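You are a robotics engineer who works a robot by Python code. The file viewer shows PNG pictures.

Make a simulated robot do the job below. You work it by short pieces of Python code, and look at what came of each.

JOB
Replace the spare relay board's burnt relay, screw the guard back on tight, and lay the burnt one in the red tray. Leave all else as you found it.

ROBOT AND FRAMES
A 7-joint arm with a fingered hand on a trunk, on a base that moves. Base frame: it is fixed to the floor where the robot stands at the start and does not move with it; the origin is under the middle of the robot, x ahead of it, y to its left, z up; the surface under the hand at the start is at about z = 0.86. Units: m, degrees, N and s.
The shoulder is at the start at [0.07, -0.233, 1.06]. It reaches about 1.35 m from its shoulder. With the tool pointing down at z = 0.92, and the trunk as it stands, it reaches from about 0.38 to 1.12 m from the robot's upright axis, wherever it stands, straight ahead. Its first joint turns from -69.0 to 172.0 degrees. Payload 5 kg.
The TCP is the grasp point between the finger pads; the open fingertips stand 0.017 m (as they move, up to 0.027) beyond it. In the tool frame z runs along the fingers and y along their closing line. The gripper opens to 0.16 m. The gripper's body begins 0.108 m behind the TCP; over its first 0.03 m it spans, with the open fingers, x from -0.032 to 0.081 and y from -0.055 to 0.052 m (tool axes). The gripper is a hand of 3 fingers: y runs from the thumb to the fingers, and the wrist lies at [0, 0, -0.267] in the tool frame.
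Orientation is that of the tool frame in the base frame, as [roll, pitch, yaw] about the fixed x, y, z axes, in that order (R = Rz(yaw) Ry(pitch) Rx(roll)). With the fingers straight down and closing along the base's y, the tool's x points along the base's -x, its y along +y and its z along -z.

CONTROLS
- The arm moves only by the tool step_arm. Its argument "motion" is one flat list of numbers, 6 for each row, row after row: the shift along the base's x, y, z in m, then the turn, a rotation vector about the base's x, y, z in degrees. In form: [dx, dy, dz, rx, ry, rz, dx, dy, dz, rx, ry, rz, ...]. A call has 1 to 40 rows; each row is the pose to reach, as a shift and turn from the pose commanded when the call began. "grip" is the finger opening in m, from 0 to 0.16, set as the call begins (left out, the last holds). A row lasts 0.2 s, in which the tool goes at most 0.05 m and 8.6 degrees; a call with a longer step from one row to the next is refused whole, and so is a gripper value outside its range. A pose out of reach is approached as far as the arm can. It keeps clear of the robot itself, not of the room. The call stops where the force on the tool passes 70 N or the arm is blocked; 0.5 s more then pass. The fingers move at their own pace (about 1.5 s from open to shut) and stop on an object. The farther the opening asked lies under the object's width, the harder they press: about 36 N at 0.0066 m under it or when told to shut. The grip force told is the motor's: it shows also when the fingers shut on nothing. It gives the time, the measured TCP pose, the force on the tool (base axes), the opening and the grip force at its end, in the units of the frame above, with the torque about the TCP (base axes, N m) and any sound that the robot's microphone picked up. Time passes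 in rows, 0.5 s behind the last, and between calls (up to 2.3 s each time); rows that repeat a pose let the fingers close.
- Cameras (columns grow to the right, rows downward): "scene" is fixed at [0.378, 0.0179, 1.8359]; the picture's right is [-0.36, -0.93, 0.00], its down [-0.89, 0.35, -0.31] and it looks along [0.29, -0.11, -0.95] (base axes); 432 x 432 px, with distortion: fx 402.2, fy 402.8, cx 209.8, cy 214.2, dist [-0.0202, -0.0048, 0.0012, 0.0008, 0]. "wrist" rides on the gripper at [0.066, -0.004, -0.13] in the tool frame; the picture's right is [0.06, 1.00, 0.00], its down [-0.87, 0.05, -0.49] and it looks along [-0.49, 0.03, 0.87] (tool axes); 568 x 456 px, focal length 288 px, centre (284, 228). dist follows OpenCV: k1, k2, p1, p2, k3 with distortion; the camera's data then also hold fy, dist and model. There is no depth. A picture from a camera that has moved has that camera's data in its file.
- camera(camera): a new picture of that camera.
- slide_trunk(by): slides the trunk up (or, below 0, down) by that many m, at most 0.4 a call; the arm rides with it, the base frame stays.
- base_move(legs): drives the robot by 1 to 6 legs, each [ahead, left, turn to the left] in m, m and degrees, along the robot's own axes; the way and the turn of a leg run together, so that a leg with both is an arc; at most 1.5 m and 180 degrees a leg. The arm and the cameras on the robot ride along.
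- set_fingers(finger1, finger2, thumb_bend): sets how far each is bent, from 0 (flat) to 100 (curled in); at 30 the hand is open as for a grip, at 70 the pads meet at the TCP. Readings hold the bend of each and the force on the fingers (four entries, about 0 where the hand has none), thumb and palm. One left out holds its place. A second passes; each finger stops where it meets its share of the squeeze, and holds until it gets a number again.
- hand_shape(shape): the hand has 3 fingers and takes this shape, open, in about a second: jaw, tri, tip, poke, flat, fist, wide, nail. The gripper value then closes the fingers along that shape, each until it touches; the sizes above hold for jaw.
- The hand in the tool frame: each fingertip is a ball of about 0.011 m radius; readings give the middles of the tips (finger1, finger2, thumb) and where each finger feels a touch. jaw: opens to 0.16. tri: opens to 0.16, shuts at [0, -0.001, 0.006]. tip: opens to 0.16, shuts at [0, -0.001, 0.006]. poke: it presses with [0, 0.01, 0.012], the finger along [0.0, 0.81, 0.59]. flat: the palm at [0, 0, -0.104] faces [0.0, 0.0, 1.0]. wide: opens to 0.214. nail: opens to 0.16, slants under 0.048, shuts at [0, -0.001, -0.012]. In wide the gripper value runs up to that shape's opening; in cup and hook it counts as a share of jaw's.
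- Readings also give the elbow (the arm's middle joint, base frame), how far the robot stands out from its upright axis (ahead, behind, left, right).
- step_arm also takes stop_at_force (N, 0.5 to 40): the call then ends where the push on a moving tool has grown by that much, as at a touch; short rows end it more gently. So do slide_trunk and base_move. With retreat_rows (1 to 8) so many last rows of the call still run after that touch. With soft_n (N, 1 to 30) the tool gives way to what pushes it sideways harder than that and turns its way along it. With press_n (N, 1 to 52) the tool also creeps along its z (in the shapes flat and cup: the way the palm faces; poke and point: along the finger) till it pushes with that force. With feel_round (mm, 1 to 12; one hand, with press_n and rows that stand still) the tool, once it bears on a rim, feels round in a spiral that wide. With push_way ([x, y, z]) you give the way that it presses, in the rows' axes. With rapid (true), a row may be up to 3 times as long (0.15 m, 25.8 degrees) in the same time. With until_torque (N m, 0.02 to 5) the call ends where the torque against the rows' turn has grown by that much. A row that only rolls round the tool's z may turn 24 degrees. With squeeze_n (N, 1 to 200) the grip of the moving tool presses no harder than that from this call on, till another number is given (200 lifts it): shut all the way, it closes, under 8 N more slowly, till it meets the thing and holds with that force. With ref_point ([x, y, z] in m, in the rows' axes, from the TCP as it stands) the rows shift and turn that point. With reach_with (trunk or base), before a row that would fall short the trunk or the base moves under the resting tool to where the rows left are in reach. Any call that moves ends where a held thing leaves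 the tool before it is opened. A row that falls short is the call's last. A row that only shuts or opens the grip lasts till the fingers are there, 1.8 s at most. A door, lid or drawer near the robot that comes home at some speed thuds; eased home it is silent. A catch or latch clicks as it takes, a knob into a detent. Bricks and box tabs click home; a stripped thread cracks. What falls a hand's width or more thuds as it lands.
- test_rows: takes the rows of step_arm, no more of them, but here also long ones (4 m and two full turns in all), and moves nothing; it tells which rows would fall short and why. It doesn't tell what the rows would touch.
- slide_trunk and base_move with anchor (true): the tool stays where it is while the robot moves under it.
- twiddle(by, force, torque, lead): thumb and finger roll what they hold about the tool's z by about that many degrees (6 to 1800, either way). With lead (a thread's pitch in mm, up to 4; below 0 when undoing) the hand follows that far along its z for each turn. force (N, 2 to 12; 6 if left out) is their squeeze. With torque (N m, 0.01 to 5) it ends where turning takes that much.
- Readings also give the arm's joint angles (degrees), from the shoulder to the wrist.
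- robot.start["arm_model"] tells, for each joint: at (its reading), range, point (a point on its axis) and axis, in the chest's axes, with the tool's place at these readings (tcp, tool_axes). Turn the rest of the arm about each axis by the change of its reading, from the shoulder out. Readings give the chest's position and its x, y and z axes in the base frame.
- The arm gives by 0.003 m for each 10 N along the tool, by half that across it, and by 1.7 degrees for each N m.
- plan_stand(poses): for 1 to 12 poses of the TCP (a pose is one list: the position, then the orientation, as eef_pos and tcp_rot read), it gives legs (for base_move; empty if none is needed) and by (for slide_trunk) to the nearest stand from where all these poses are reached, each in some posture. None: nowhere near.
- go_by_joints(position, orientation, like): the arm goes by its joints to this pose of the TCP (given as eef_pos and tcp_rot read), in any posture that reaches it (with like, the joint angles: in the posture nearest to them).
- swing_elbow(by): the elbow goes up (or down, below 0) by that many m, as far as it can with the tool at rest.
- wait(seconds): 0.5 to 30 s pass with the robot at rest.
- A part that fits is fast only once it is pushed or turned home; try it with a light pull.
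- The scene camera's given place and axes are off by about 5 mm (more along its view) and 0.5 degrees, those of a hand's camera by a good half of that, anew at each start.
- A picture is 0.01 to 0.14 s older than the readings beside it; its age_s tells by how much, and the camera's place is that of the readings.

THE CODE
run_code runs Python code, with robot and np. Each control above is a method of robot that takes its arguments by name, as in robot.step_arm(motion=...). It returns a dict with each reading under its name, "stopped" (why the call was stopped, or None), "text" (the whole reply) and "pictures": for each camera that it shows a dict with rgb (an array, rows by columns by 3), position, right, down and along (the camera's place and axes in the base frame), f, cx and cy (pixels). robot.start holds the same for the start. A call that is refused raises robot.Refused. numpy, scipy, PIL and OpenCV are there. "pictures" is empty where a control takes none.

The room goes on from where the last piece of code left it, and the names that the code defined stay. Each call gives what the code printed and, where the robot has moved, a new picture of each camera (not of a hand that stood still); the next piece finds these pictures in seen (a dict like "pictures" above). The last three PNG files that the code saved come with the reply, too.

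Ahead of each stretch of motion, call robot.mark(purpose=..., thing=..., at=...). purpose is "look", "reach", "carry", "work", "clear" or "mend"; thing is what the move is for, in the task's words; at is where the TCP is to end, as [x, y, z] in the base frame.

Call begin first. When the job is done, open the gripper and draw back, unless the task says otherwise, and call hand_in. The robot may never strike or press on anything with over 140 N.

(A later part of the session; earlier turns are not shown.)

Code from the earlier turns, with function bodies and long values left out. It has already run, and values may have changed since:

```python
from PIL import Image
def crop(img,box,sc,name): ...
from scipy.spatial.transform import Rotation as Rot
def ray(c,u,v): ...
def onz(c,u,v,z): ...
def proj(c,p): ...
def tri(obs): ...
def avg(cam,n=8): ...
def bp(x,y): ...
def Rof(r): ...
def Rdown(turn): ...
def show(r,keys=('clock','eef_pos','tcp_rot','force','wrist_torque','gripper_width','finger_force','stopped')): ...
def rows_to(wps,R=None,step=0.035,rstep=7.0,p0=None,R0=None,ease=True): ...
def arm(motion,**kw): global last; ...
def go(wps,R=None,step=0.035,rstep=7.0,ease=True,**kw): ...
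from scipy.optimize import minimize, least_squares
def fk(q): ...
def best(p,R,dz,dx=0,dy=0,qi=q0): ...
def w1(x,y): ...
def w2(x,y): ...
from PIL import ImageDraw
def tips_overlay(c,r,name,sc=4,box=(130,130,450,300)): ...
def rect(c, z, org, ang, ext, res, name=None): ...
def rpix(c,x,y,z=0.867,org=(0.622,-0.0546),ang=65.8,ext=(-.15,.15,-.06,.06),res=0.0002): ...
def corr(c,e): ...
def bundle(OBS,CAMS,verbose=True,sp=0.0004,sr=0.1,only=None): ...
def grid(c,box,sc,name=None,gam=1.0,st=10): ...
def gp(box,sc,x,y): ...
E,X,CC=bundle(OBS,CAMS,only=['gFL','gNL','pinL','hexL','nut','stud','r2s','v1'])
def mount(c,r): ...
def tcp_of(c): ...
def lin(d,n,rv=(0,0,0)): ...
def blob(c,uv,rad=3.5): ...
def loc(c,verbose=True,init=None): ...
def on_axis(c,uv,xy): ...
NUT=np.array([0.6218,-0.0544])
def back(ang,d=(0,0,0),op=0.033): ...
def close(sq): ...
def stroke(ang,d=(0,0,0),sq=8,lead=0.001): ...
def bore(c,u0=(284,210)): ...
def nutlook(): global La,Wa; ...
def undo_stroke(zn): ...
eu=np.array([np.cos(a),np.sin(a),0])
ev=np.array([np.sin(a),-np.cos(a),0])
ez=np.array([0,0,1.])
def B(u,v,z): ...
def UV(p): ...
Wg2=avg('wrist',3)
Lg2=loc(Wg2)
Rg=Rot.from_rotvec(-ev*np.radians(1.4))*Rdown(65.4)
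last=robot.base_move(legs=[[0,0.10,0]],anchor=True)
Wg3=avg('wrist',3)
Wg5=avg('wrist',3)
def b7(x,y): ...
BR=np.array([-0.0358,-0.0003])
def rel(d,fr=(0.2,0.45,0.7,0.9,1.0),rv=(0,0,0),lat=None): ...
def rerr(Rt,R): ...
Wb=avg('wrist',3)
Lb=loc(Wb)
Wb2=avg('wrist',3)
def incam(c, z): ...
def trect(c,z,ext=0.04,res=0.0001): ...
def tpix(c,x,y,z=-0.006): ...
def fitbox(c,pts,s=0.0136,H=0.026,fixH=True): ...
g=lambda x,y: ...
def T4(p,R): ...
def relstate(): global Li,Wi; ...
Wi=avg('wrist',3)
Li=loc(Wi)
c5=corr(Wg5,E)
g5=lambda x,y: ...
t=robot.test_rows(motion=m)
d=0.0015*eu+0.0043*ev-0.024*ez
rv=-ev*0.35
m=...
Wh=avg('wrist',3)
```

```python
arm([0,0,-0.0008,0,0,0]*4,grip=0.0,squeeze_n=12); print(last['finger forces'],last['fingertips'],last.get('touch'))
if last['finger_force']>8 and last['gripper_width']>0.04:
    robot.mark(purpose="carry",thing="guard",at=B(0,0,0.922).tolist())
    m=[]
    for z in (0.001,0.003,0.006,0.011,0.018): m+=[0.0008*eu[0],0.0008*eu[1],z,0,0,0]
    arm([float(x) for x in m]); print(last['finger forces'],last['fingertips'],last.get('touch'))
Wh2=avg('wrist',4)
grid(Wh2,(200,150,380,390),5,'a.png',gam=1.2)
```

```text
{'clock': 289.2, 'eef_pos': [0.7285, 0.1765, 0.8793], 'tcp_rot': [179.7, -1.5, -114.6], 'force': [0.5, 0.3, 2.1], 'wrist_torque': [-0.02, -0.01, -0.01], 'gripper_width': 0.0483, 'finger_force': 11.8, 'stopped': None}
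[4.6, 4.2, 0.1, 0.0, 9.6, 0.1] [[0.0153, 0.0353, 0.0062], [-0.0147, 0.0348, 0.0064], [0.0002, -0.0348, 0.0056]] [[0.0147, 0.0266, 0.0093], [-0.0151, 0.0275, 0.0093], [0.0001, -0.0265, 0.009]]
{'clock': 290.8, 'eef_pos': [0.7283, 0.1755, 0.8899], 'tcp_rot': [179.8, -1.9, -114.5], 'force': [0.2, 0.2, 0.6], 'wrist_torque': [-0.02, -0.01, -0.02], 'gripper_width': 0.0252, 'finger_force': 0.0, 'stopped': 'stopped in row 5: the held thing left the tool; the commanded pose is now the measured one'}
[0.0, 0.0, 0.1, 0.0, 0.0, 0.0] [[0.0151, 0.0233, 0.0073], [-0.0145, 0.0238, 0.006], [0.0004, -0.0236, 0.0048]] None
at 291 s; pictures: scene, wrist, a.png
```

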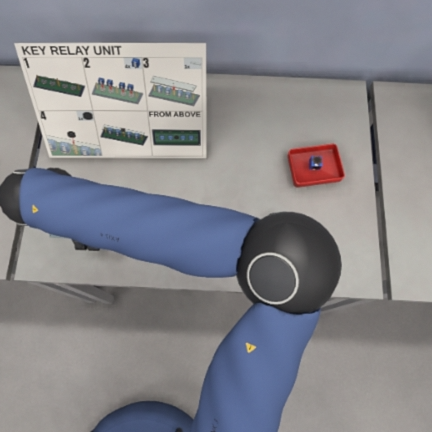

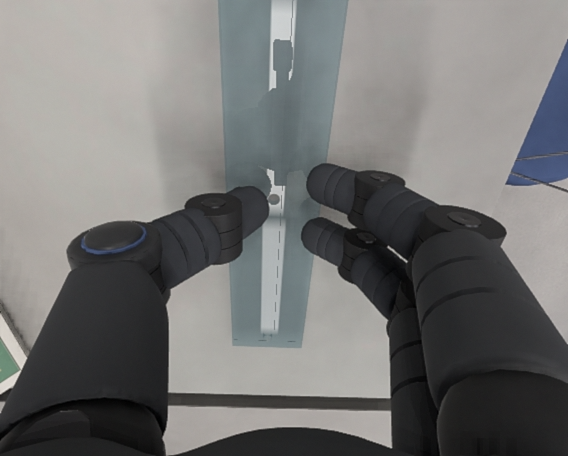

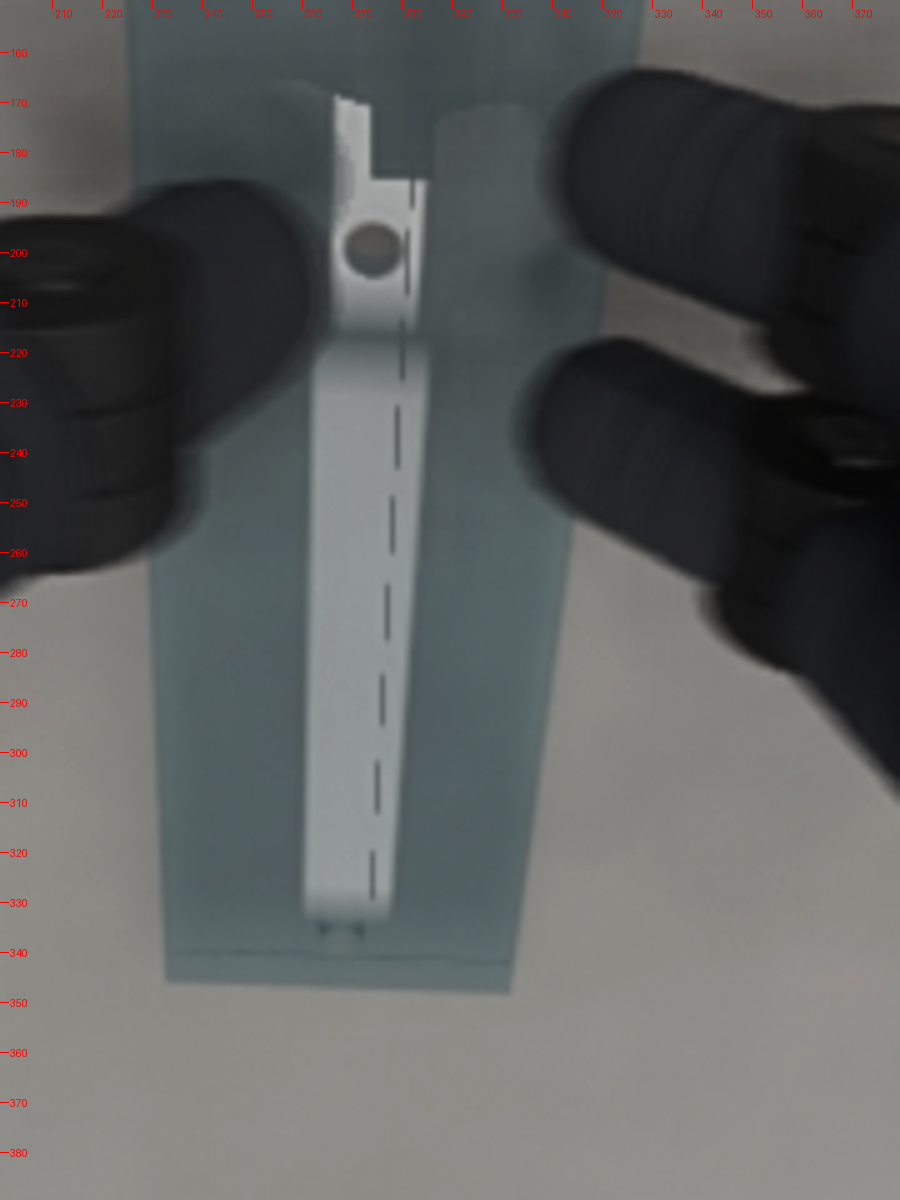

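```python
Wh3=avg('wrist',5); c=corr(Wh3,E); print(UV(tcp_of(Wh3)[0]))
def edges(c,rows,l0,r0):
    im=c['rgb'].astype(float); s=im[...,0]-0.5*(im[...,1]+im[...,2]); out=[]
    for y in rows:
        p=s[y-1:y+2].mean(0); gr=np.gradient(p); e=[]
        for x0,sg in ((l0(y),-1),(r0(y),1)):
            xs=np.arange(int(x0)-6,int(x0)+7); g_=np.clip(sg*gr[xs],0,None); k=xs[np.argmax(g_)]; xs=np.arange(k-3,k+4); g_=np.clip(sg*gr[xs],0,None)**2; e.append((g_*xs).sum()/g_.sum())
        out.append((y,*e))
    return np.array(out)
def plate_profile(c,ed,w=0.0535):
    res=[]
    pl=np.polyfit(ed[:,0],ed[:,1],1); pr=np.polyfit(ed[:,0],ed[:,2],1)
    for y in (ed[0,0],200,ed[-1,0]):
        f=lambda z: (lambda a,b:abs((a-b)@ev)-w)(onz(c,np.polyval(pl,y),y,z[0]),onz(c,np.polyval(pr,y),y,z[0]))
        z=least_squares(f,[0.87],x_scale=0.001).x[0]
        res.append((onz(c,np.polyval(pl,y),y,z)+onz(c,np.polyval(pr,y),y,z))/2); print(y,UV(res[-1]))
    d=res[-1]-res[0]; print('slope',np.degrees(np.arctan2(d[2],d@eu)).round(2),'yaw',np.degrees(np.arctan2(d[1],d[0])).round(2)); return res
rows=list(range(4,150,8))+list(range(280,342,6))
ed=edges(Wh3,rows,lambda y:218+y*15/346,lambda y:348-y*46/346); plate_profile(c,ed)
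ed=edges(Wh,rows,lambda y:227+y*12/357,lambda y:368-y*58/357); plate_profile(corr(Wh,E),ed)
ed=edges(Wg3,rows,lambda y:226+y*12/365,lambda y:371-y*60/365); plate_profile(corr(Wg3,E),ed); print(UV(tcp_of(Wg3)[0]))
```

```text
[2.521e-01 7.000e-04 8.919e-01]
4.0 [0.1643 0.0066 0.8759]
200 [0.2525 0.0073 0.8727]
340.0 [0.3695 0.0084 0.8684]
slope -2.09 yaw 65.18
4.0 [0.1671 0.002  0.875 ]
200 [0.2486 0.0026 0.872 ]
340.0 [0.3576 0.0033 0.8681]
slope -2.1 yaw 65.3
4.0 [ 1.681e-01 -8.000e-04  8.943e-01]
200 [ 2.463e-01 -5.000e-04  8.920e-01]
340.0 [ 3.505e-01 -2.000e-04  8.891e-01]
slope -1.63 yaw 65.52
[ 0.2531 -0.0014  0.894 ]
at 291 s; pictures: none, as the robot has not moved
```

```python
robot.mark(purpose="mend",thing="guard",at=B(0.172,0.006,0.879).tolist())
p=np.array(last['eef_pos']); Rg2=Rot.from_rotvec(-ev*np.radians(1.0))*Rdown(65.25)
t_=p-0.080*eu+0.0055*ev
m=rows_to([p+[0,0,0.012]-0.01*eu,np.r_[t_[:2],p[2]+0.012]+0.008*eu,np.r_[t_[:2],0.892]],Rg2,step=0.018)
arm(m,grip=0.064); print(UV(last['eef_pos']))
Wh4=avg('wrist',4); Lh4=loc(Wh4); print(UV(Lh4['tcp']),UV(tcp_of(Wh4)[0]))
rect(corr(Wh4,E),0.874,NUT,65.7,(.08,.40,-.06,.06),0.00022,'a.png');
```

```text
{'clock': 293.3, 'eef_pos': [0.7009, 0.0994, 0.8934], 'tcp_rot': [-179.9, -1.0, -115.1], 'force': [-0.7, -1.1, 0.2], 'wrist_torque': [-0.01, 0.03, -0.01], 'gripper_width': 0.0635, 'finger_force': 0.0, 'stopped': None}
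[0.1727 0.0088 0.8934]
n 3 rms 0.06149999999999999 shift [-0.8 -0.9  0.7] [-0.03  0.04  0.  ] tcp [0.6989 0.0983 0.8939] [-179.95   -0.82 -115.1 ]
[0.1709 0.0075 0.8939] [0.1722 0.0079 0.8933]
at 293 s; pictures: scene, wrist, a.png
```

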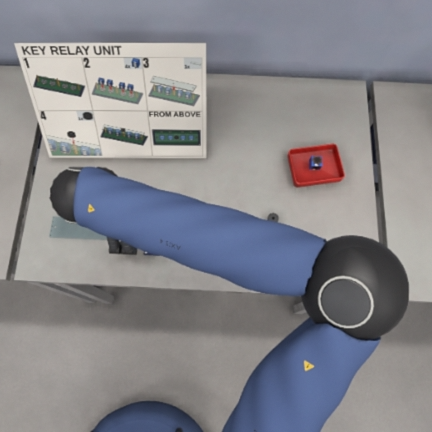

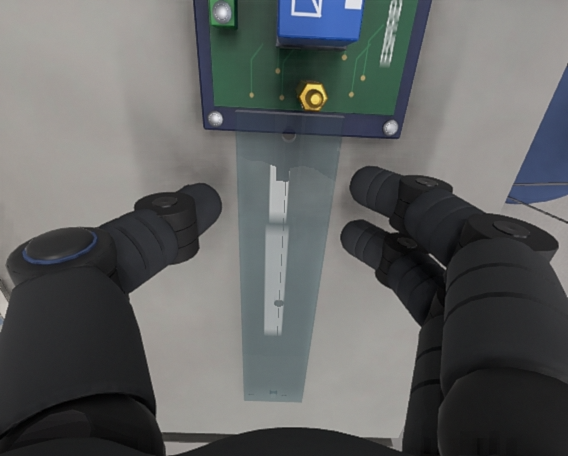

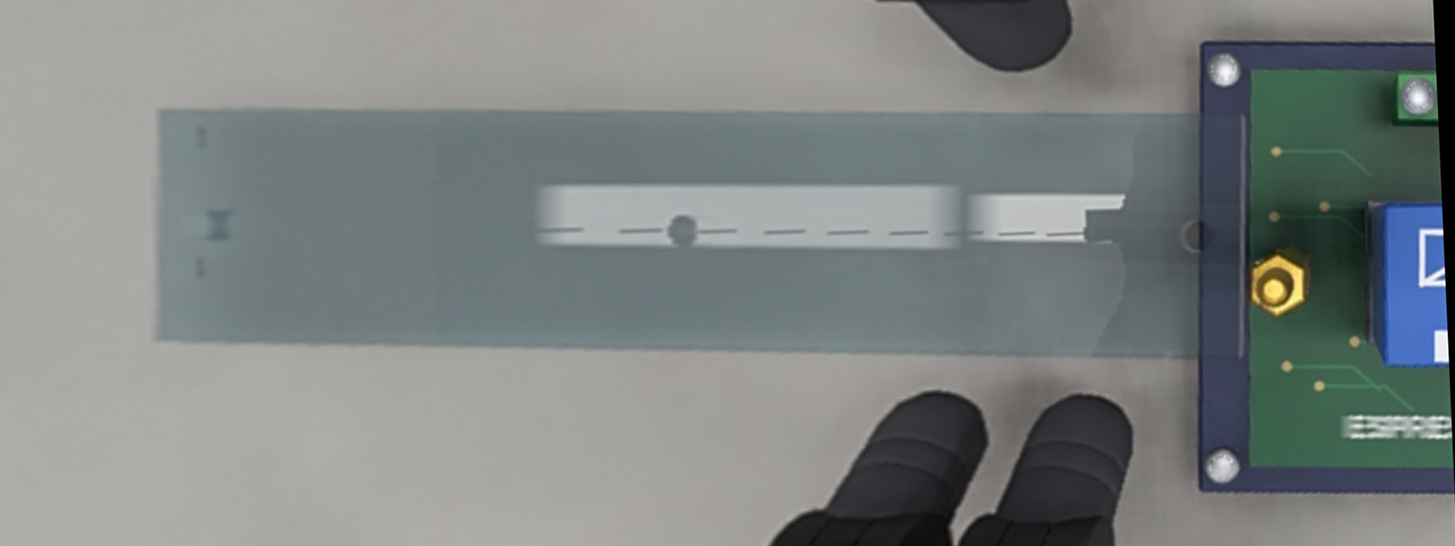

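```python
d=-0.002*eu-0.018*ez
m=[]
for f,g_ in ((0.2,.5),(0.45,1),(0.6,1),(0.7,1),(0.8,1),(0.9,1),(1,1)): m+=[float(d[0]*g_),float(d[1]*g_),float(d[2]*f),0,0,0]
arm(m,stop_at_force=3,grip=0.06); print(UV(last['eef_pos']))
arm([0,0,0,0,0,0]*5,grip=0.0,squeeze_n=18,press_n=4); print(last['finger forces'],last['fingertips'],last.get('touch'),UV(last['eef_pos']))
Wh5=avg('wrist',3)
```

```text
{'clock': 295.2, 'eef_pos': [0.6992, 0.0989, 0.8779], 'tcp_rot': [-180.0, -1.1, -115.2], 'force': [-0.1, -0.4, 0.0], 'wrist_torque': [0.02, 0.02, -0.01], 'gripper_width': 0.0599, 'finger_force': 0.0, 'stopped': "stopped in row 7: the force on the tool changed by as much as was asked; the commanded pose now lies on the row's line, as far along as the tool got"}
[0.1716 0.0075 0.8779]
{'clock': 297.2, 'eef_pos': [0.6991, 0.0993, 0.8775], 'tcp_rot': [180.0, -0.9, -115.0], 'force': [-0.1, 0.5, 3.7], 'wrist_torque': [0.09, 0.07, 0.03], 'gripper_width': 0.0488, 'finger_force': 18.4, 'stopped': None}
[8.8, 10.5, 0.0, 0.1, 16.4, 0.0] [[0.0141, 0.0349, 0.0058], [-0.0152, 0.0363, 0.007], [-0.0007, -0.0354, 0.0047]] [[0.0147, 0.027, 0.0061], [-0.0172, 0.0304, 0.0083], [0.0, -0.0261, 0.0058]] [0.1719 0.0072 0.8775]
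at 297 s; pictures: scene, wrist
```

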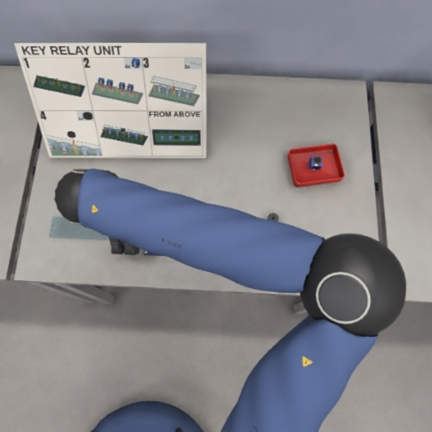

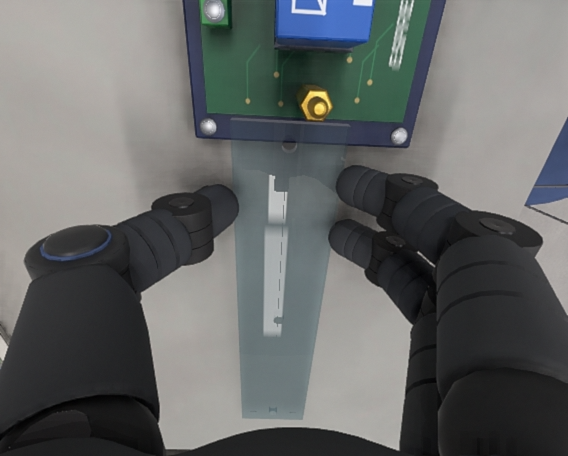

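```python
m=[]
for z in (0.002,0.004,0.007,0.011,0.016): m+=[0.0008*eu[0],0.0008*eu[1],z,0,0,0]
arm([float(x) for x in m]); print(last['finger forces'],last['fingertips'],last.get('touch'),UV(last['eef_pos']))
Wh6=avg('wrist',4)
rows=list(range(146,170,4))+list(range(280,405,6))
for W_ in (Wh5,Wh6):
    ed=edges(W_,rows,lambda y:232+(y-146)*10/270,lambda y:346-(y-146)*42/270); plate_profile(corr(W_,E),ed); print(UV(tcp_of(W_)[0]))
```

```text
{'clock': 298.7, 'eef_pos': [0.698, 0.0996, 0.8928], 'tcp_rot': [-179.9, -1.1, -115.1], 'force': [-0.2, 0.1, -1.2], 'wrist_torque': [-0.06, 0.02, 0.01], 'gripper_width': 0.0481, 'finger_force': 18.2, 'stopped': None}
[8.8, 7.6, 0.1, 0.0, 16.5, 0.0] [[0.0141, 0.0349, 0.0058], [-0.0152, 0.0363, 0.007], [-0.0007, -0.0354, 0.0047]] [[0.0153, 0.0274, 0.0056], [-0.0157, 0.028, 0.0076], [0.0004, -0.0277, 0.0058]] [0.1717 0.0061 0.8928]
146.0 [0.1371 0.0063 0.8756]
200 [0.1645 0.0065 0.8746]
400.0 [0.3477 0.0079 0.8681]
slope -2.05 yaw 65.26
[0.1703 0.0061 0.879 ]
146.0 [0.1379 0.0059 0.8903]
200 [0.1656 0.0061 0.8875]
400.0 [0.371  0.0081 0.8673]
slope -5.63 yaw 65.15
[0.1715 0.0056 0.8919]
at 299 s; pictures: scene, wrist
```

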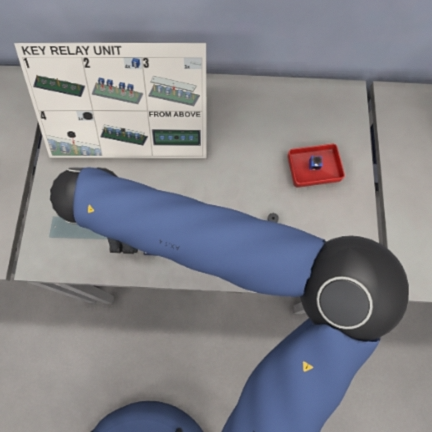

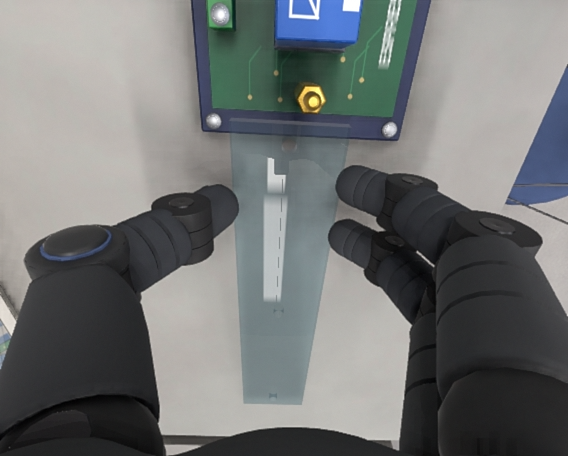

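```python
m=[]
for z in (-0.004,-0.008,-0.011,-0.013,-0.015,-0.017): m+=[-0.0008*eu[0],-0.0008*eu[1],z,0,0,0]
arm([float(x) for x in m],stop_at_force=2.5); print(last['finger forces'],last['fingertips'],last.get('touch'),UV(last['eef_pos']))
arm([0,0,0,0,0,0]*3,grip=0.057,press_n=4); print(UV(last['eef_pos']),last['finger forces'])
arm([0,0,0,0,0,0]*5,grip=0.0,squeeze_n=35,press_n=7); print(last['finger forces'],last['fingertips'],last.get('touch'),UV(last['eef_pos']))
Wh5=avg('wrist',3)
def prof(W_):
    ed=edges(W_,rows,lambda y:232+(y-146)*10/270,lambda y:346-(y-146)*42/270); r=plate_profile(corr(W_,E),ed); print(UV(tcp_of(W_)[0]),tcp_of(W_)[1].as_euler('xyz',degrees=True).round(2)); return r
prof(Wh5);
```

```text
{'clock': 300.4, 'eef_pos': [0.6988, 0.0994, 0.8792], 'tcp_rot': [-179.8, -1.0, -115.0], 'force': [-0.8, 0.2, -0.2], 'wrist_torque': [0.01, 0.0, 0.01], 'gripper_width': 0.0481, 'finger_force': 17.8, 'stopped': "stopped in row 6: the force on the tool changed by as much as was asked; the commanded pose now lies on the row's line, as far along as the tool got"}
[8.5, 9.0, 0.1, 0.0, 17.2, 0.0] [[0.0141, 0.0349, 0.0058], [-0.015, 0.0346, 0.0066], [-0.0007, -0.0354, 0.0047]] [[0.015, 0.0274, 0.0062], [-0.0148, 0.0269, 0.0063], [-0.0003, -0.0272, 0.0058]] [0.1719 0.0069 0.8792]
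{'clock': 301.8, 'eef_pos': [0.6981, 0.0974, 0.8797], 'tcp_rot': [-179.9, -1.0, -115.0], 'force': [-0.2, -0.1, 2.2], 'wrist_torque': [0.08, 0.04, -0.05], 'gripper_width': 0.0567, 'finger_force': 0.1, 'stopped': None}
[0.1697 0.0071 0.8797] [0.1, 1.8, 0.1, 0.0, 0.0, 0.0]
{'clock': 303.8, 'eef_pos': [0.6985, 0.0982, 0.8784], 'tcp_rot': [-179.9, -0.9, -114.9], 'force': [-1.0, 0.9, 6.9], 'wrist_torque': [0.12, 0.07, -0.03], 'gripper_width': 0.0492, 'finger_force': 34.4, 'stopped': None}
[17.3, 19.3, 0.0, 0.0, 32.7, 0.0] [[0.0149, 0.0348, 0.0061], [-0.015, 0.0357, 0.0063], [0.0003, -0.0343, 0.0045]] [[0.0154, 0.0276, 0.0055], [-0.0159, 0.0291, 0.0087], [0.0004, -0.0265, 0.0053]] [0.1706 0.0071 0.8784]
146.0 [0.1366 0.0055 0.8758]
200 [0.1639 0.0058 0.8748]
400.0 [0.3467 0.0079 0.8683]
slope -2.02 yaw 65.04
[0.1699 0.0059 0.8787] [ 179.82   -0.71 -114.98]
at 304 s; pictures: scene, wrist
```

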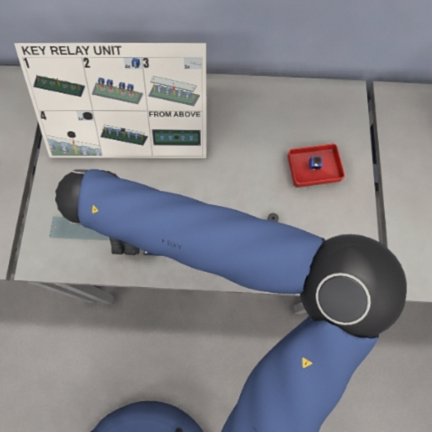

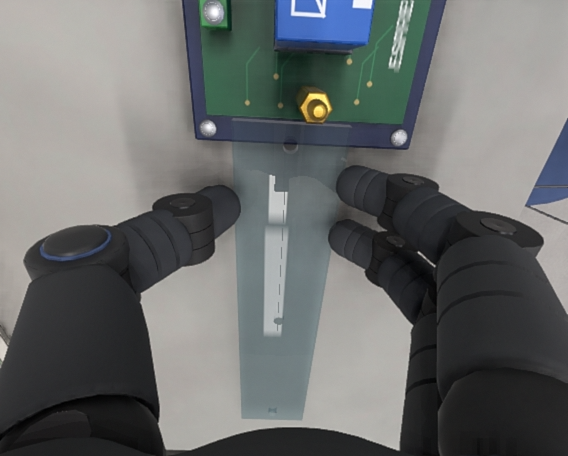

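```python
m=[]
for z in (0.002,0.004,0.007,0.011,0.015,0.019): m+=[0.0015*eu[0],0.0015*eu[1],z,0,0,0]
arm([float(x) for x in m]); print(last['finger forces'],last['fingertips'],last.get('touch'),UV(last['eef_pos']))
Wh6=avg('wrist',4); prof(Wh6);
```

```text
{'clock': 305.3, 'eef_pos': [0.6997, 0.0985, 0.8933], 'tcp_rot': [-179.8, -1.1, -115.1], 'force': [-0.4, -1.1, -0.9], 'wrist_torque': [-0.06, 0.06, 0.01], 'gripper_width': 0.0491, 'finger_force': 35.2, 'stopped': None}
[16.8, 15.1, 0.1, 0.0, 31.1, 0.1] [[0.0149, 0.0348, 0.0061], [-0.0147, 0.0345, 0.0059], [0.0003, -0.0343, 0.0045]] [[0.015, 0.028, 0.0058], [-0.0156, 0.0279, 0.006], [0.0002, -0.026, 0.006]] [0.1714 0.0081 0.8933]
146.0 [0.1395 0.0057 0.8914]
200 [0.167  0.0061 0.8895]
400.0 [0.3604 0.0087 0.8763]
slope -3.92 yaw 64.93
[0.1729 0.006  0.8938] [-179.9    -0.95 -115.11]
at 305 s; pictures: scene, wrist
```

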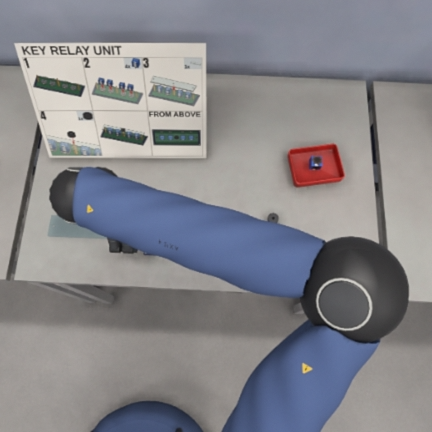

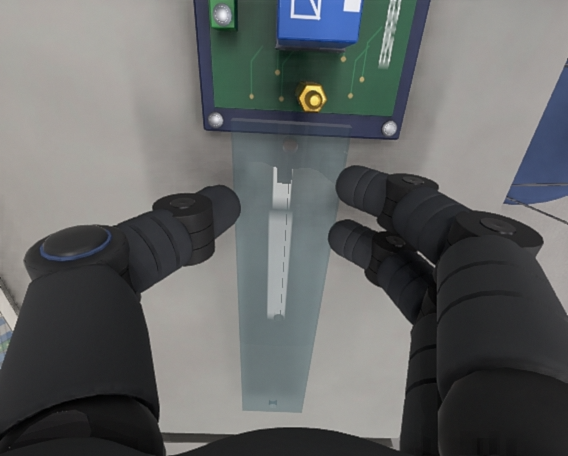

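```python
robot.mark(purpose="carry",thing="guard",at=B(-0.081,0,0.92).tolist())
Rg3=Rot.from_euler('z',0.45,degrees=True)*Rot.from_rotvec(ev*np.radians(3.9))*Rof(last)
p=np.array(last['eef_pos'])
go([p+[0,0,0.04]+0.002*eu,B(0.15,0.004,0.95)],Rg3,step=0.014); print(last['finger forces'],last['fingertips'],last.get('touch'),UV(last['eef_pos']))
Wh7=avg('wrist',4); rows=list(range(284,405,6)); 
def prof2(W_,rows,cam=None):
    ed=edges(W_,rows,lambda y:232+(y-146)*10/270,lambda y:346-(y-146)*42/270); return ed
grid(Wh7,(200,100,380,430),4,'a.png')
```

```text
{'clock': 306.9, 'eef_pos': [0.6855, 0.0812, 0.9517], 'tcp_rot': [179.8, 2.9, -114.6], 'force': [-1.2, -0.7, -0.6], 'wrist_torque': [-0.07, 0.05, 0.01], 'gripper_width': 0.0491, 'finger_force': 34.9, 'stopped': None}
[16.9, 15.0, 0.0, 0.1, 30.9, 0.0] [[0.0149, 0.0348, 0.0061], [-0.0147, 0.0345, 0.0059], [0.0003, -0.0343, 0.0045]] [[0.0152, 0.0283, 0.0064], [-0.0144, 0.0279, 0.0058], [-0.0007, -0.0263, 0.0059]] [0.1498 0.0023 0.9517]
at 307 s; pictures: scene, wrist, a.png
```

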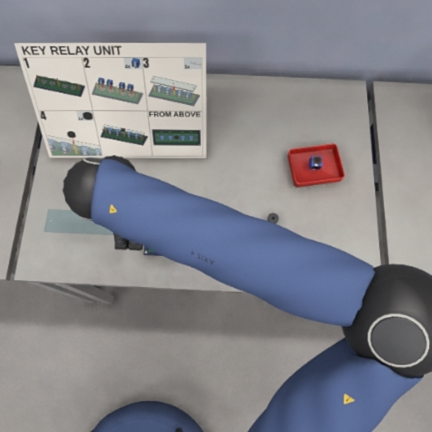

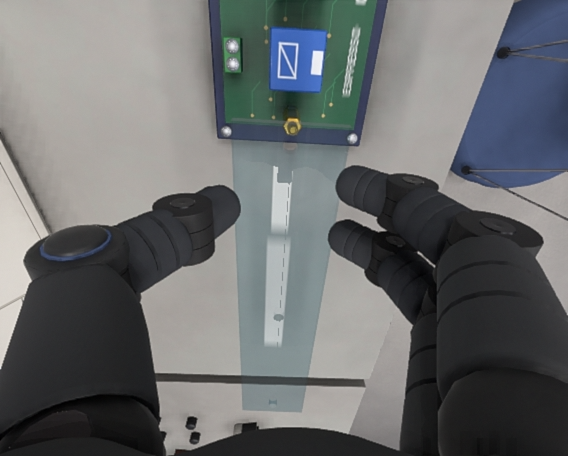

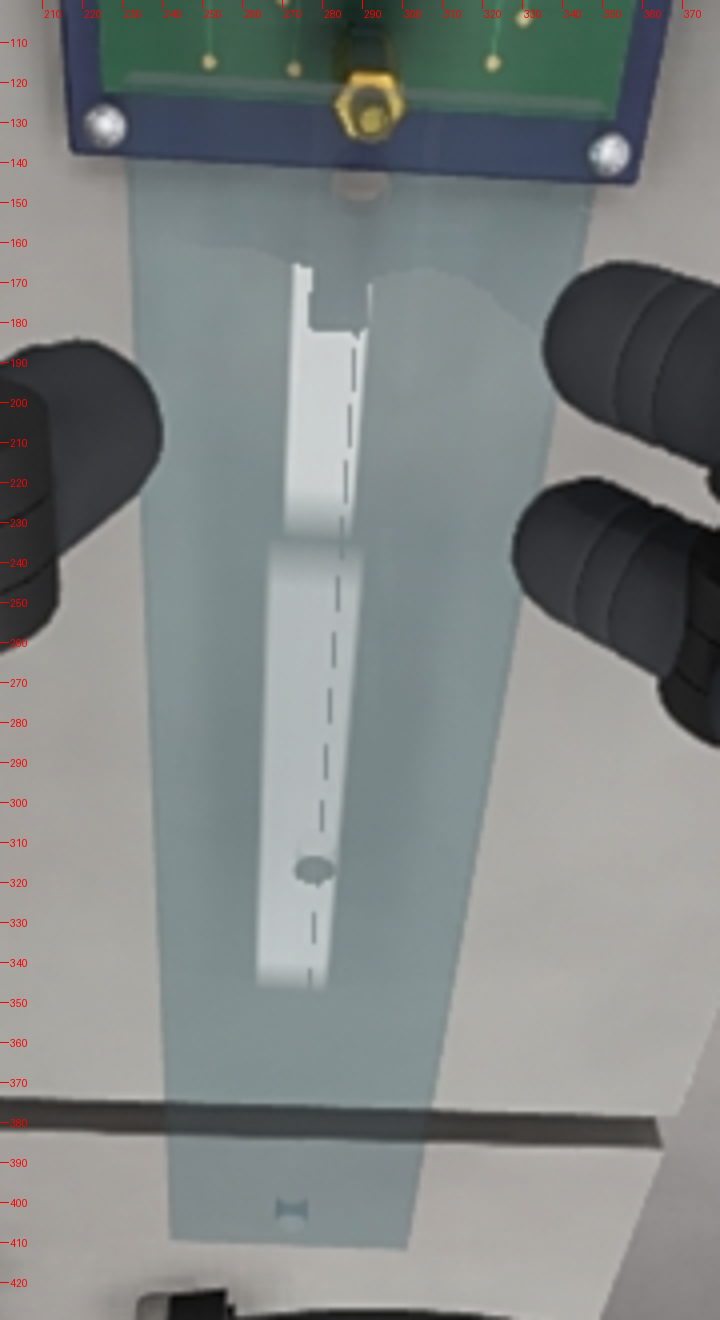

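```python
grid(Wh7,(220,105,365,165),9,'a.png',gam=.6); grid(Wh7,(230,385,315,425),12,'b.png'); grid(Wh6,(220,105,365,165),9,'c.png',gam=.6)
```

```text
at 307 s; pictures: a.png, b.png, c.png
```

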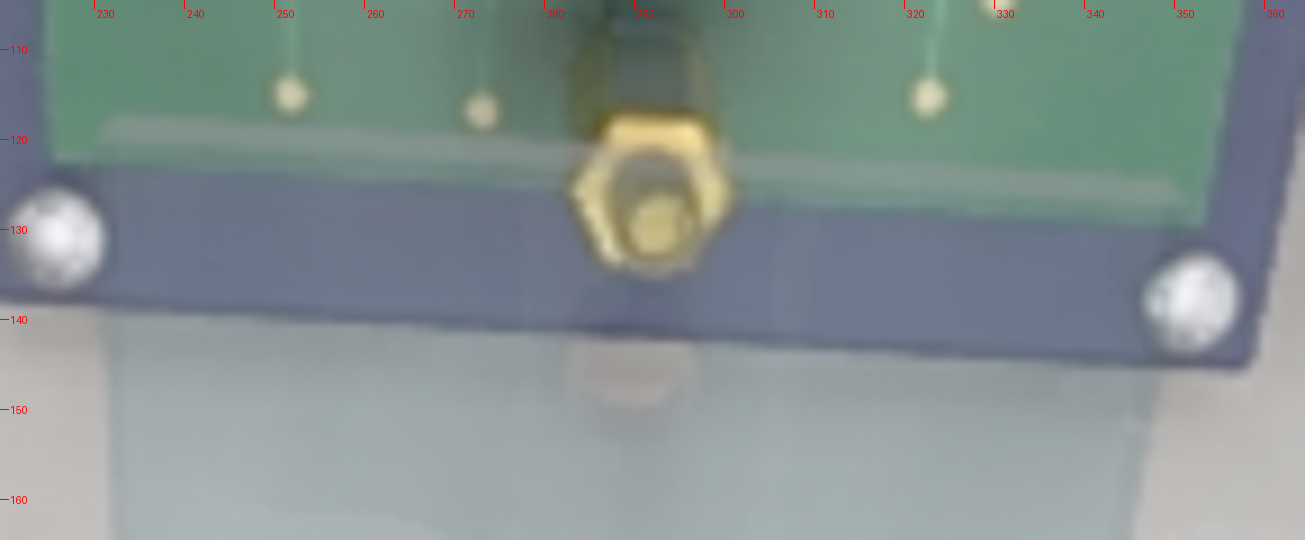

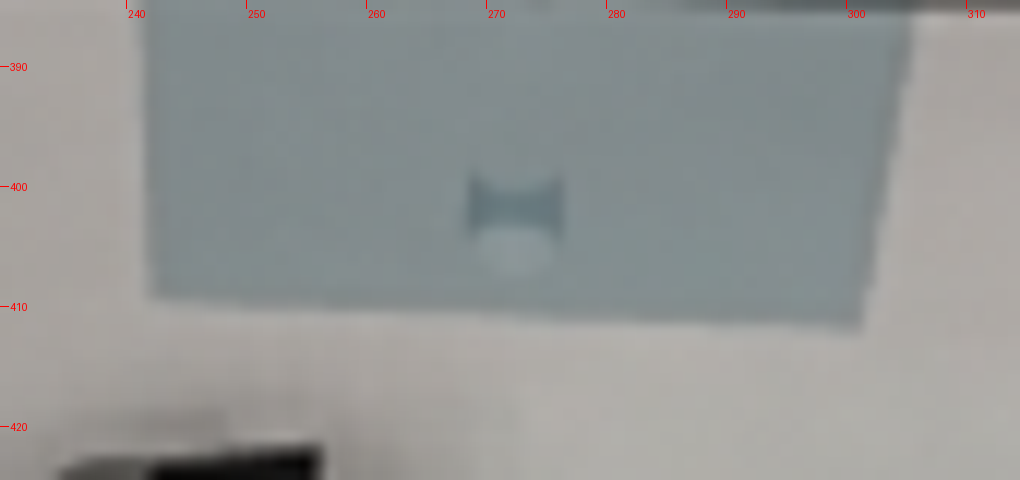

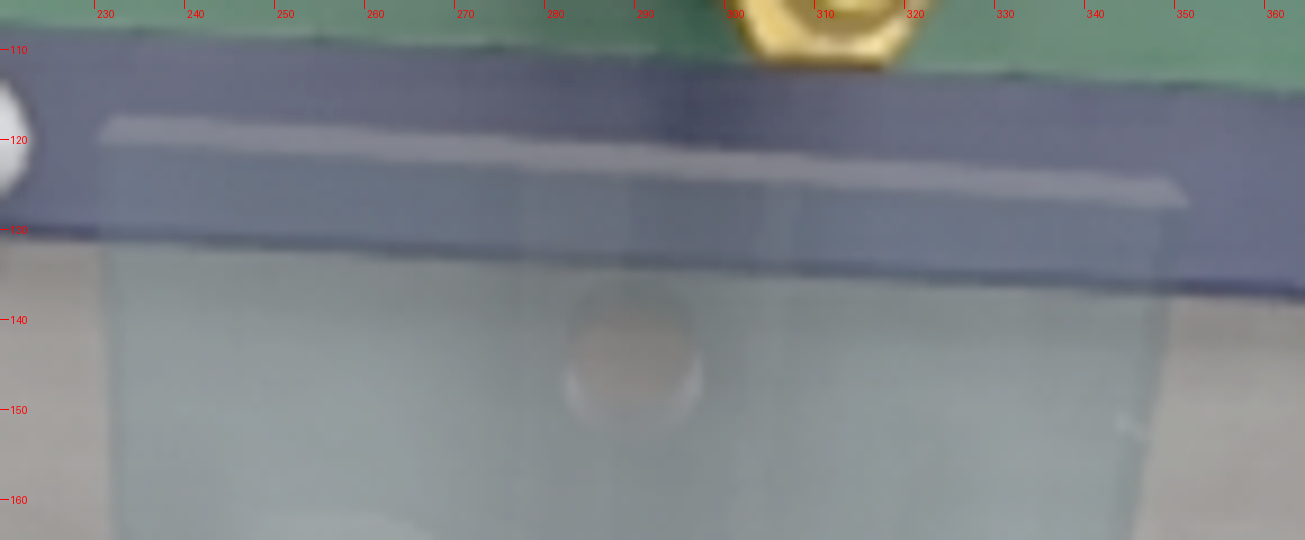

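```python
def fitguard(c,pts,free=False,x0=None):
    cc=incam(c,0)
    def model(k,L,h,t):
        w=0.02685
        return np.array({'RFt':(L,-w,0),'RNt':(L,w,0),'RFb':(L,-w,t),'RNb':(L,w,t),'LFt':(-L,-w,0),'LNt':(-L,w,0),'Lt':(-h,0,0),'Lb':(-h,0,t),'Ct':(0,0,0),'Rt':(h,0,0),'Rb':(h,0,t)}[k])
    def f(x):
        dims=x[6:] if free else GD
        r=[proj(cc,x[:3]+Rot.from_rotvec(x[3:6]).apply(model(k,*dims)))-uv for k,uv in pts]
        return np.r_[np.ravel(r)/0.3,x[3]/np.radians(1.0),((x[6:]-[0.1256,0.1154,0.004])/[0.0005,0.0002,0.001]) if free else []]
    s=least_squares(f,np.r_[-0.08,0,0.008,0,0,0,0.1256,0.1154,0.004][:9 if free else 6],x_scale=0.001)
    print((s.x[:3]*1000).round(2),np.degrees(s.x[3:6]).round(2),s.x[6:].round(4),(s.fun*.3).round(1)); return s.x
GP_=[('RFt',(230.3,120.0)),('RNt',(351.6,127.3)),('RFb',(232.3,117.2)),('RNb',(349.5,124.2)),('LFt',(241.8,409.4)),('LNt',(301.4,412.0)),('Lt',(272.3,405.2)),('Lb',(272.5,398.3)),('Ct',(278,316.8)),('Rt',(289.8,146.3)),('Rb',(289.8,142.7))]
GP_=[(k,np.array(v)) for k,v in GP_]
xg=fitguard(Wh7,GP_,True); GD=xg[6:]
Lbb=loc(Wb); Lb2=loc(Wb2); Lii=loc(Wi)
ims=[np.hstack([rect(c,z,NUT,65.7,(u-.015,u+.015,-.012,.012),0.00006) for u,z in ((0.1155,0.9185),(0,0.9275),(-0.1155,0.9185))]) for c in (Lbb,Lii,Lg2)]
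Image.fromarray(np.vstack(ims)).save('a.png')
```

```text
[-82.15  -0.13   9.47] [-0.5   2.97 -0.03] [0.1254 0.1154 0.0057] [-0.  -0.2  0.2  0.   0.1 -0.1 -0.1  0.2  0.3  0.2 -0.1 -0.1 -0.1 -0.2
 -0.1  0.1  0.2 -0.  -0.1 -0.1 -0.1  0.  -0.1 -0.1  0.   0.5]
n 24 rms 0.069 shift [-0.8 -0.5  1.6] [ 0.01 -0.03 -0.02] tcp [ 0.6074 -0.087   0.9053] [-179.81   -0.18 -114.45]
n 21 rms 0.2145 shift [ 0.  -0.3  0.7] [ 0.01 -0.02  0.01] tcp [ 0.6073 -0.0861  0.9255] [-179.75   -0.21 -114.47]
n 24 rms 0.1275 shift [ 0.1 -0.6  1.9] [-0.03 -0.08 -0.01] tcp [ 0.6077 -0.0858  0.9543] [ 179.77    1.   -115.53]
at 307 s; pictures: a.png
```

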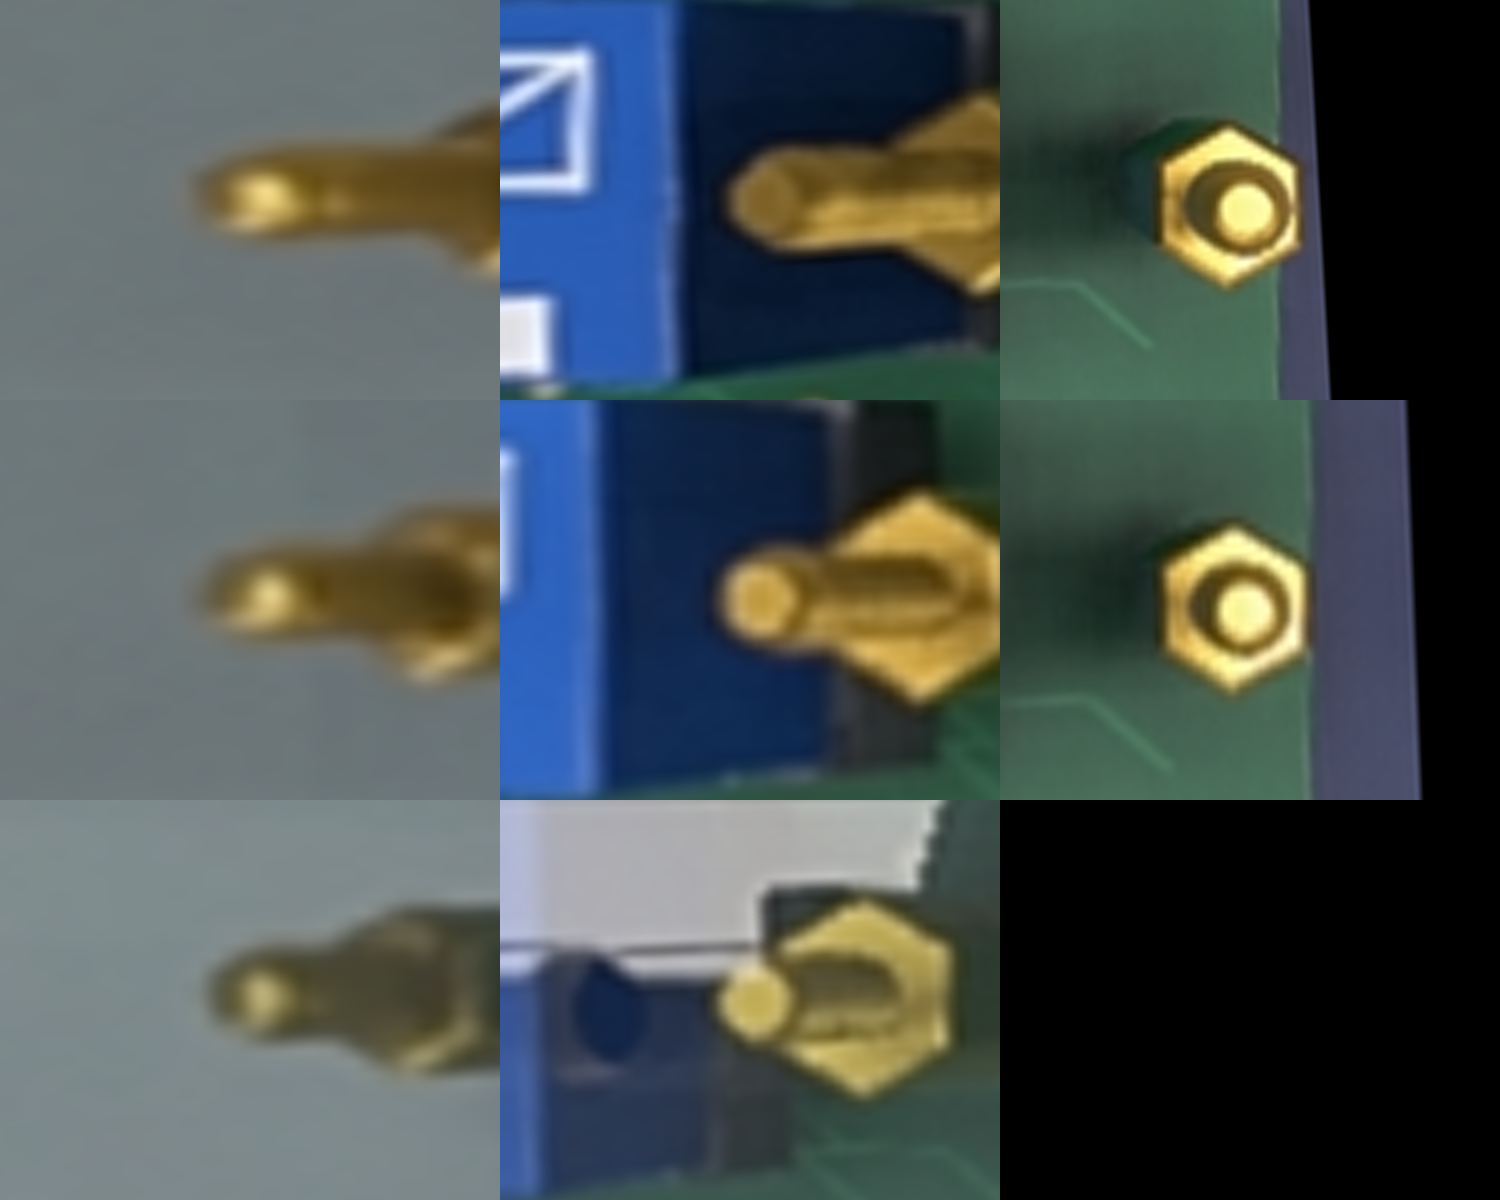

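```python
xg[3]*=0.5
Tg_in=T4(xg[:3],Rot.from_rotvec(xg[3:6]))
Tg_goal=T4(B(0,-0.0001,0.9157),Rdown(65.48))
Th=Tg_goal@np.linalg.inv(Tg_in); PG=Th[:3,3]; RG=Rot.from_matrix(Th[:3,:3]); print(UV(PG),RG.as_euler('xyz',degrees=True))
def guardstate():
    global Wk,Lk
    Wk=avg('wrist',4); Lk=loc(Wk); T=T4(Lk['tcp'],Lk['R'])@Tg_in
    hs=[UV((T@np.array([x,0,GD[2],1]))[:3]) for x in (-GD[1],0,GD[1])]
    print('hole bottoms L,C,R (mm off pins)',[((h-np.array(q))*1000).round(1).tolist() for h,q in zip(hs,((0.1153,0.0003,0.91),(0,-0.0001,0.91),(-0.1153,-0.0006,0.91)))])
    e=PG-Lk['tcp']; r=rerr(RG,Lk['R']); print('to go uvz',(np.array([e@eu,e@ev,e[2]])*1000).round(1),'rot uvz',np.array([r@eu,r@ev,r[2]]).round(2))
    im=grid(Wk,(215,100,375,425),4); d=ImageDraw.Draw(im); cc=incam(Wk,0)
    for k,uv in GP_:
        x,y=(uv+.5-[215,100])*4; d.ellipse([x-2,y-2,x+2,y+2],outline=(255,0,0))
    im.save('a.png'); return e,r
m=rows_to([np.r_[PG[:2],0.951],np.r_[PG[:2],0.946]],RG,step=0.022)
t=robot.test_rows(motion=m); print(t['text'])
if 'would fall short' not in t['text']:
    arm(m); print(last['finger forces'],last.get('touch')); e,r_=guardstate()
```

```text
[-8.250e-02 -6.000e-04  9.209e-01] [-179.7521236     2.96819951 -114.54633815]
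every row is in reach
fingertips at the last pose, as now bent (base frame): [[0.551, -0.128, 0.938], [0.563, -0.101, 0.94], [0.62, -0.143, 0.942]]
{'clock': 310.1, 'eef_pos': [0.5891, -0.1301, 0.9464], 'tcp_rot': [-179.7, 3.0, -114.6], 'force': [1.1, -0.9, -1.2], 'wrist_torque': [-0.03, 0.04, 0.01], 'gripper_width': 0.0491, 'finger_force': 35.2, 'stopped': None}
[16.7, 14.7, 0.1, 0.0, 30.5, 0.1] [[0.015, 0.0283, 0.0065], [-0.0154, 0.0276, 0.007], [0.0, -0.0262, 0.0055]]
n 21 rms 0.258 shift [-0.7  1.1  0.5] [0.01 0.   0.02] tcp [ 0.5877 -0.129   0.946 ] [-179.81    3.24 -114.58]
hole bottoms L,C,R (mm off pins) [[0.7, 0.4, 26.1], [0.6, 0.3, 25.5], [0.5, 0.3, 24.9]]
to go uvz [ -0.5  -0.3 -25.1] rot uvz [-0.05 -0.28  0.03]
at 310 s; pictures: scene, wrist, a.png
```

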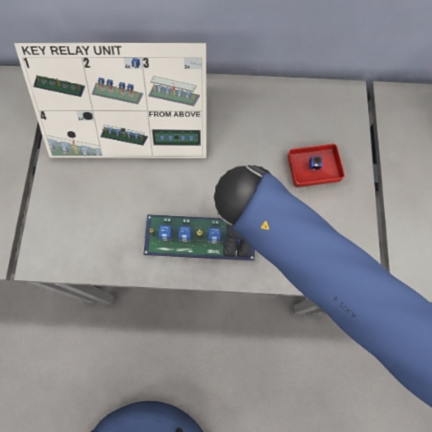

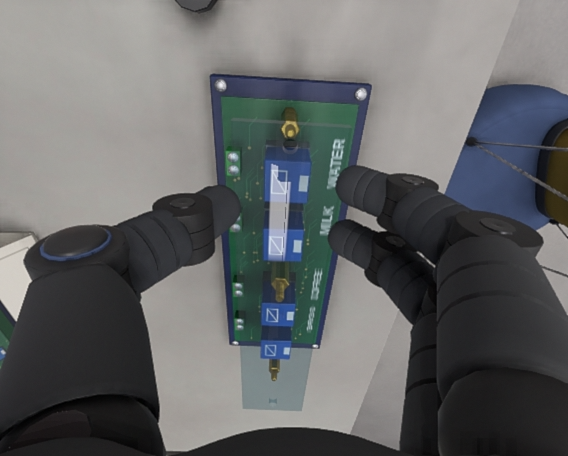

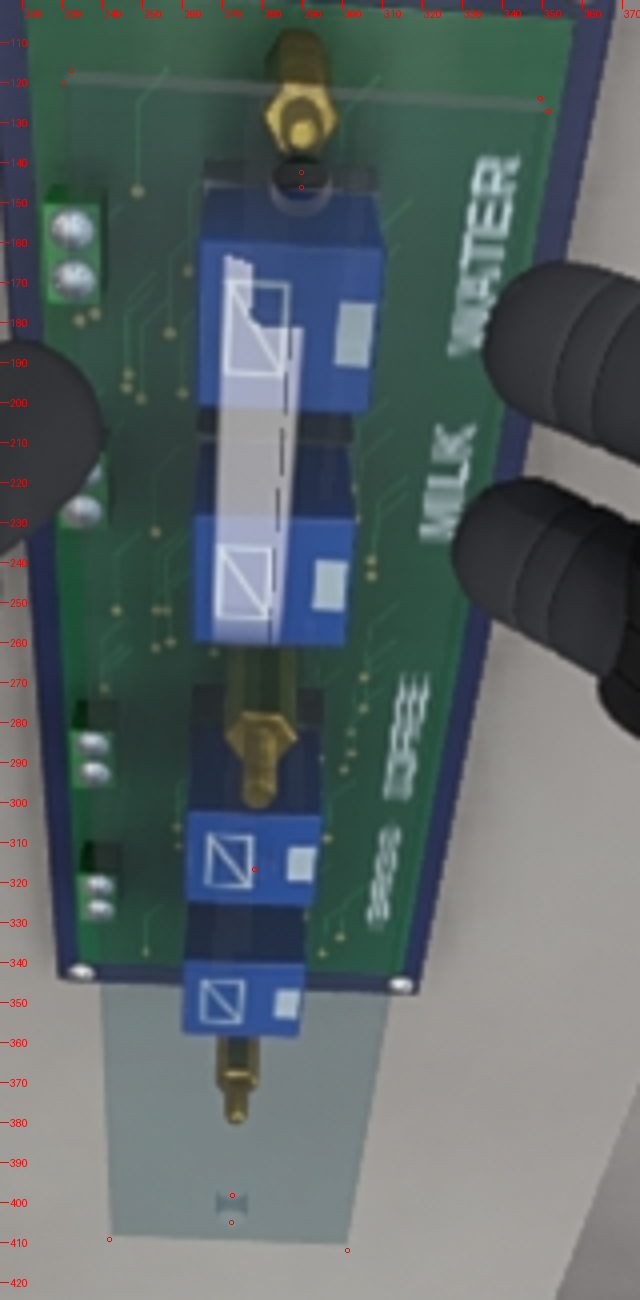

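```python
robot.mark(purpose="work",thing="guard",at=PG.tolist())
arm(lin([e[0]*.6,e[1]*.6,-0.0075],4),stop_at_force=2.5); e,r_=guardstate()
```

```text
{'clock': 311.4, 'eef_pos': [0.5874, -0.1301, 0.9384], 'tcp_rot': [-179.6, 2.9, -114.6], 'force': [0.4, -0.7, -1.5], 'wrist_torque': [-0.08, 0.01, 0.03], 'gripper_width': 0.0491, 'finger_force': 34.7, 'stopped': None}
n 21 rms 0.2775 shift [-0.4  0.1  0.6] [ 0.07 -0.01  0.08] tcp [ 0.5864 -0.1295  0.939 ] [-179.82    3.09 -114.56]
hole bottoms L,C,R (mm off pins) [[-0.4, -0.7, 18.5], [-0.5, -0.7, 18.3], [-0.6, -0.7, 18.0]]
to go uvz [  0.5   0.7 -18.1] rot uvz [-0.07 -0.13  0.01]
at 311 s; pictures: scene, wrist, a.png
```

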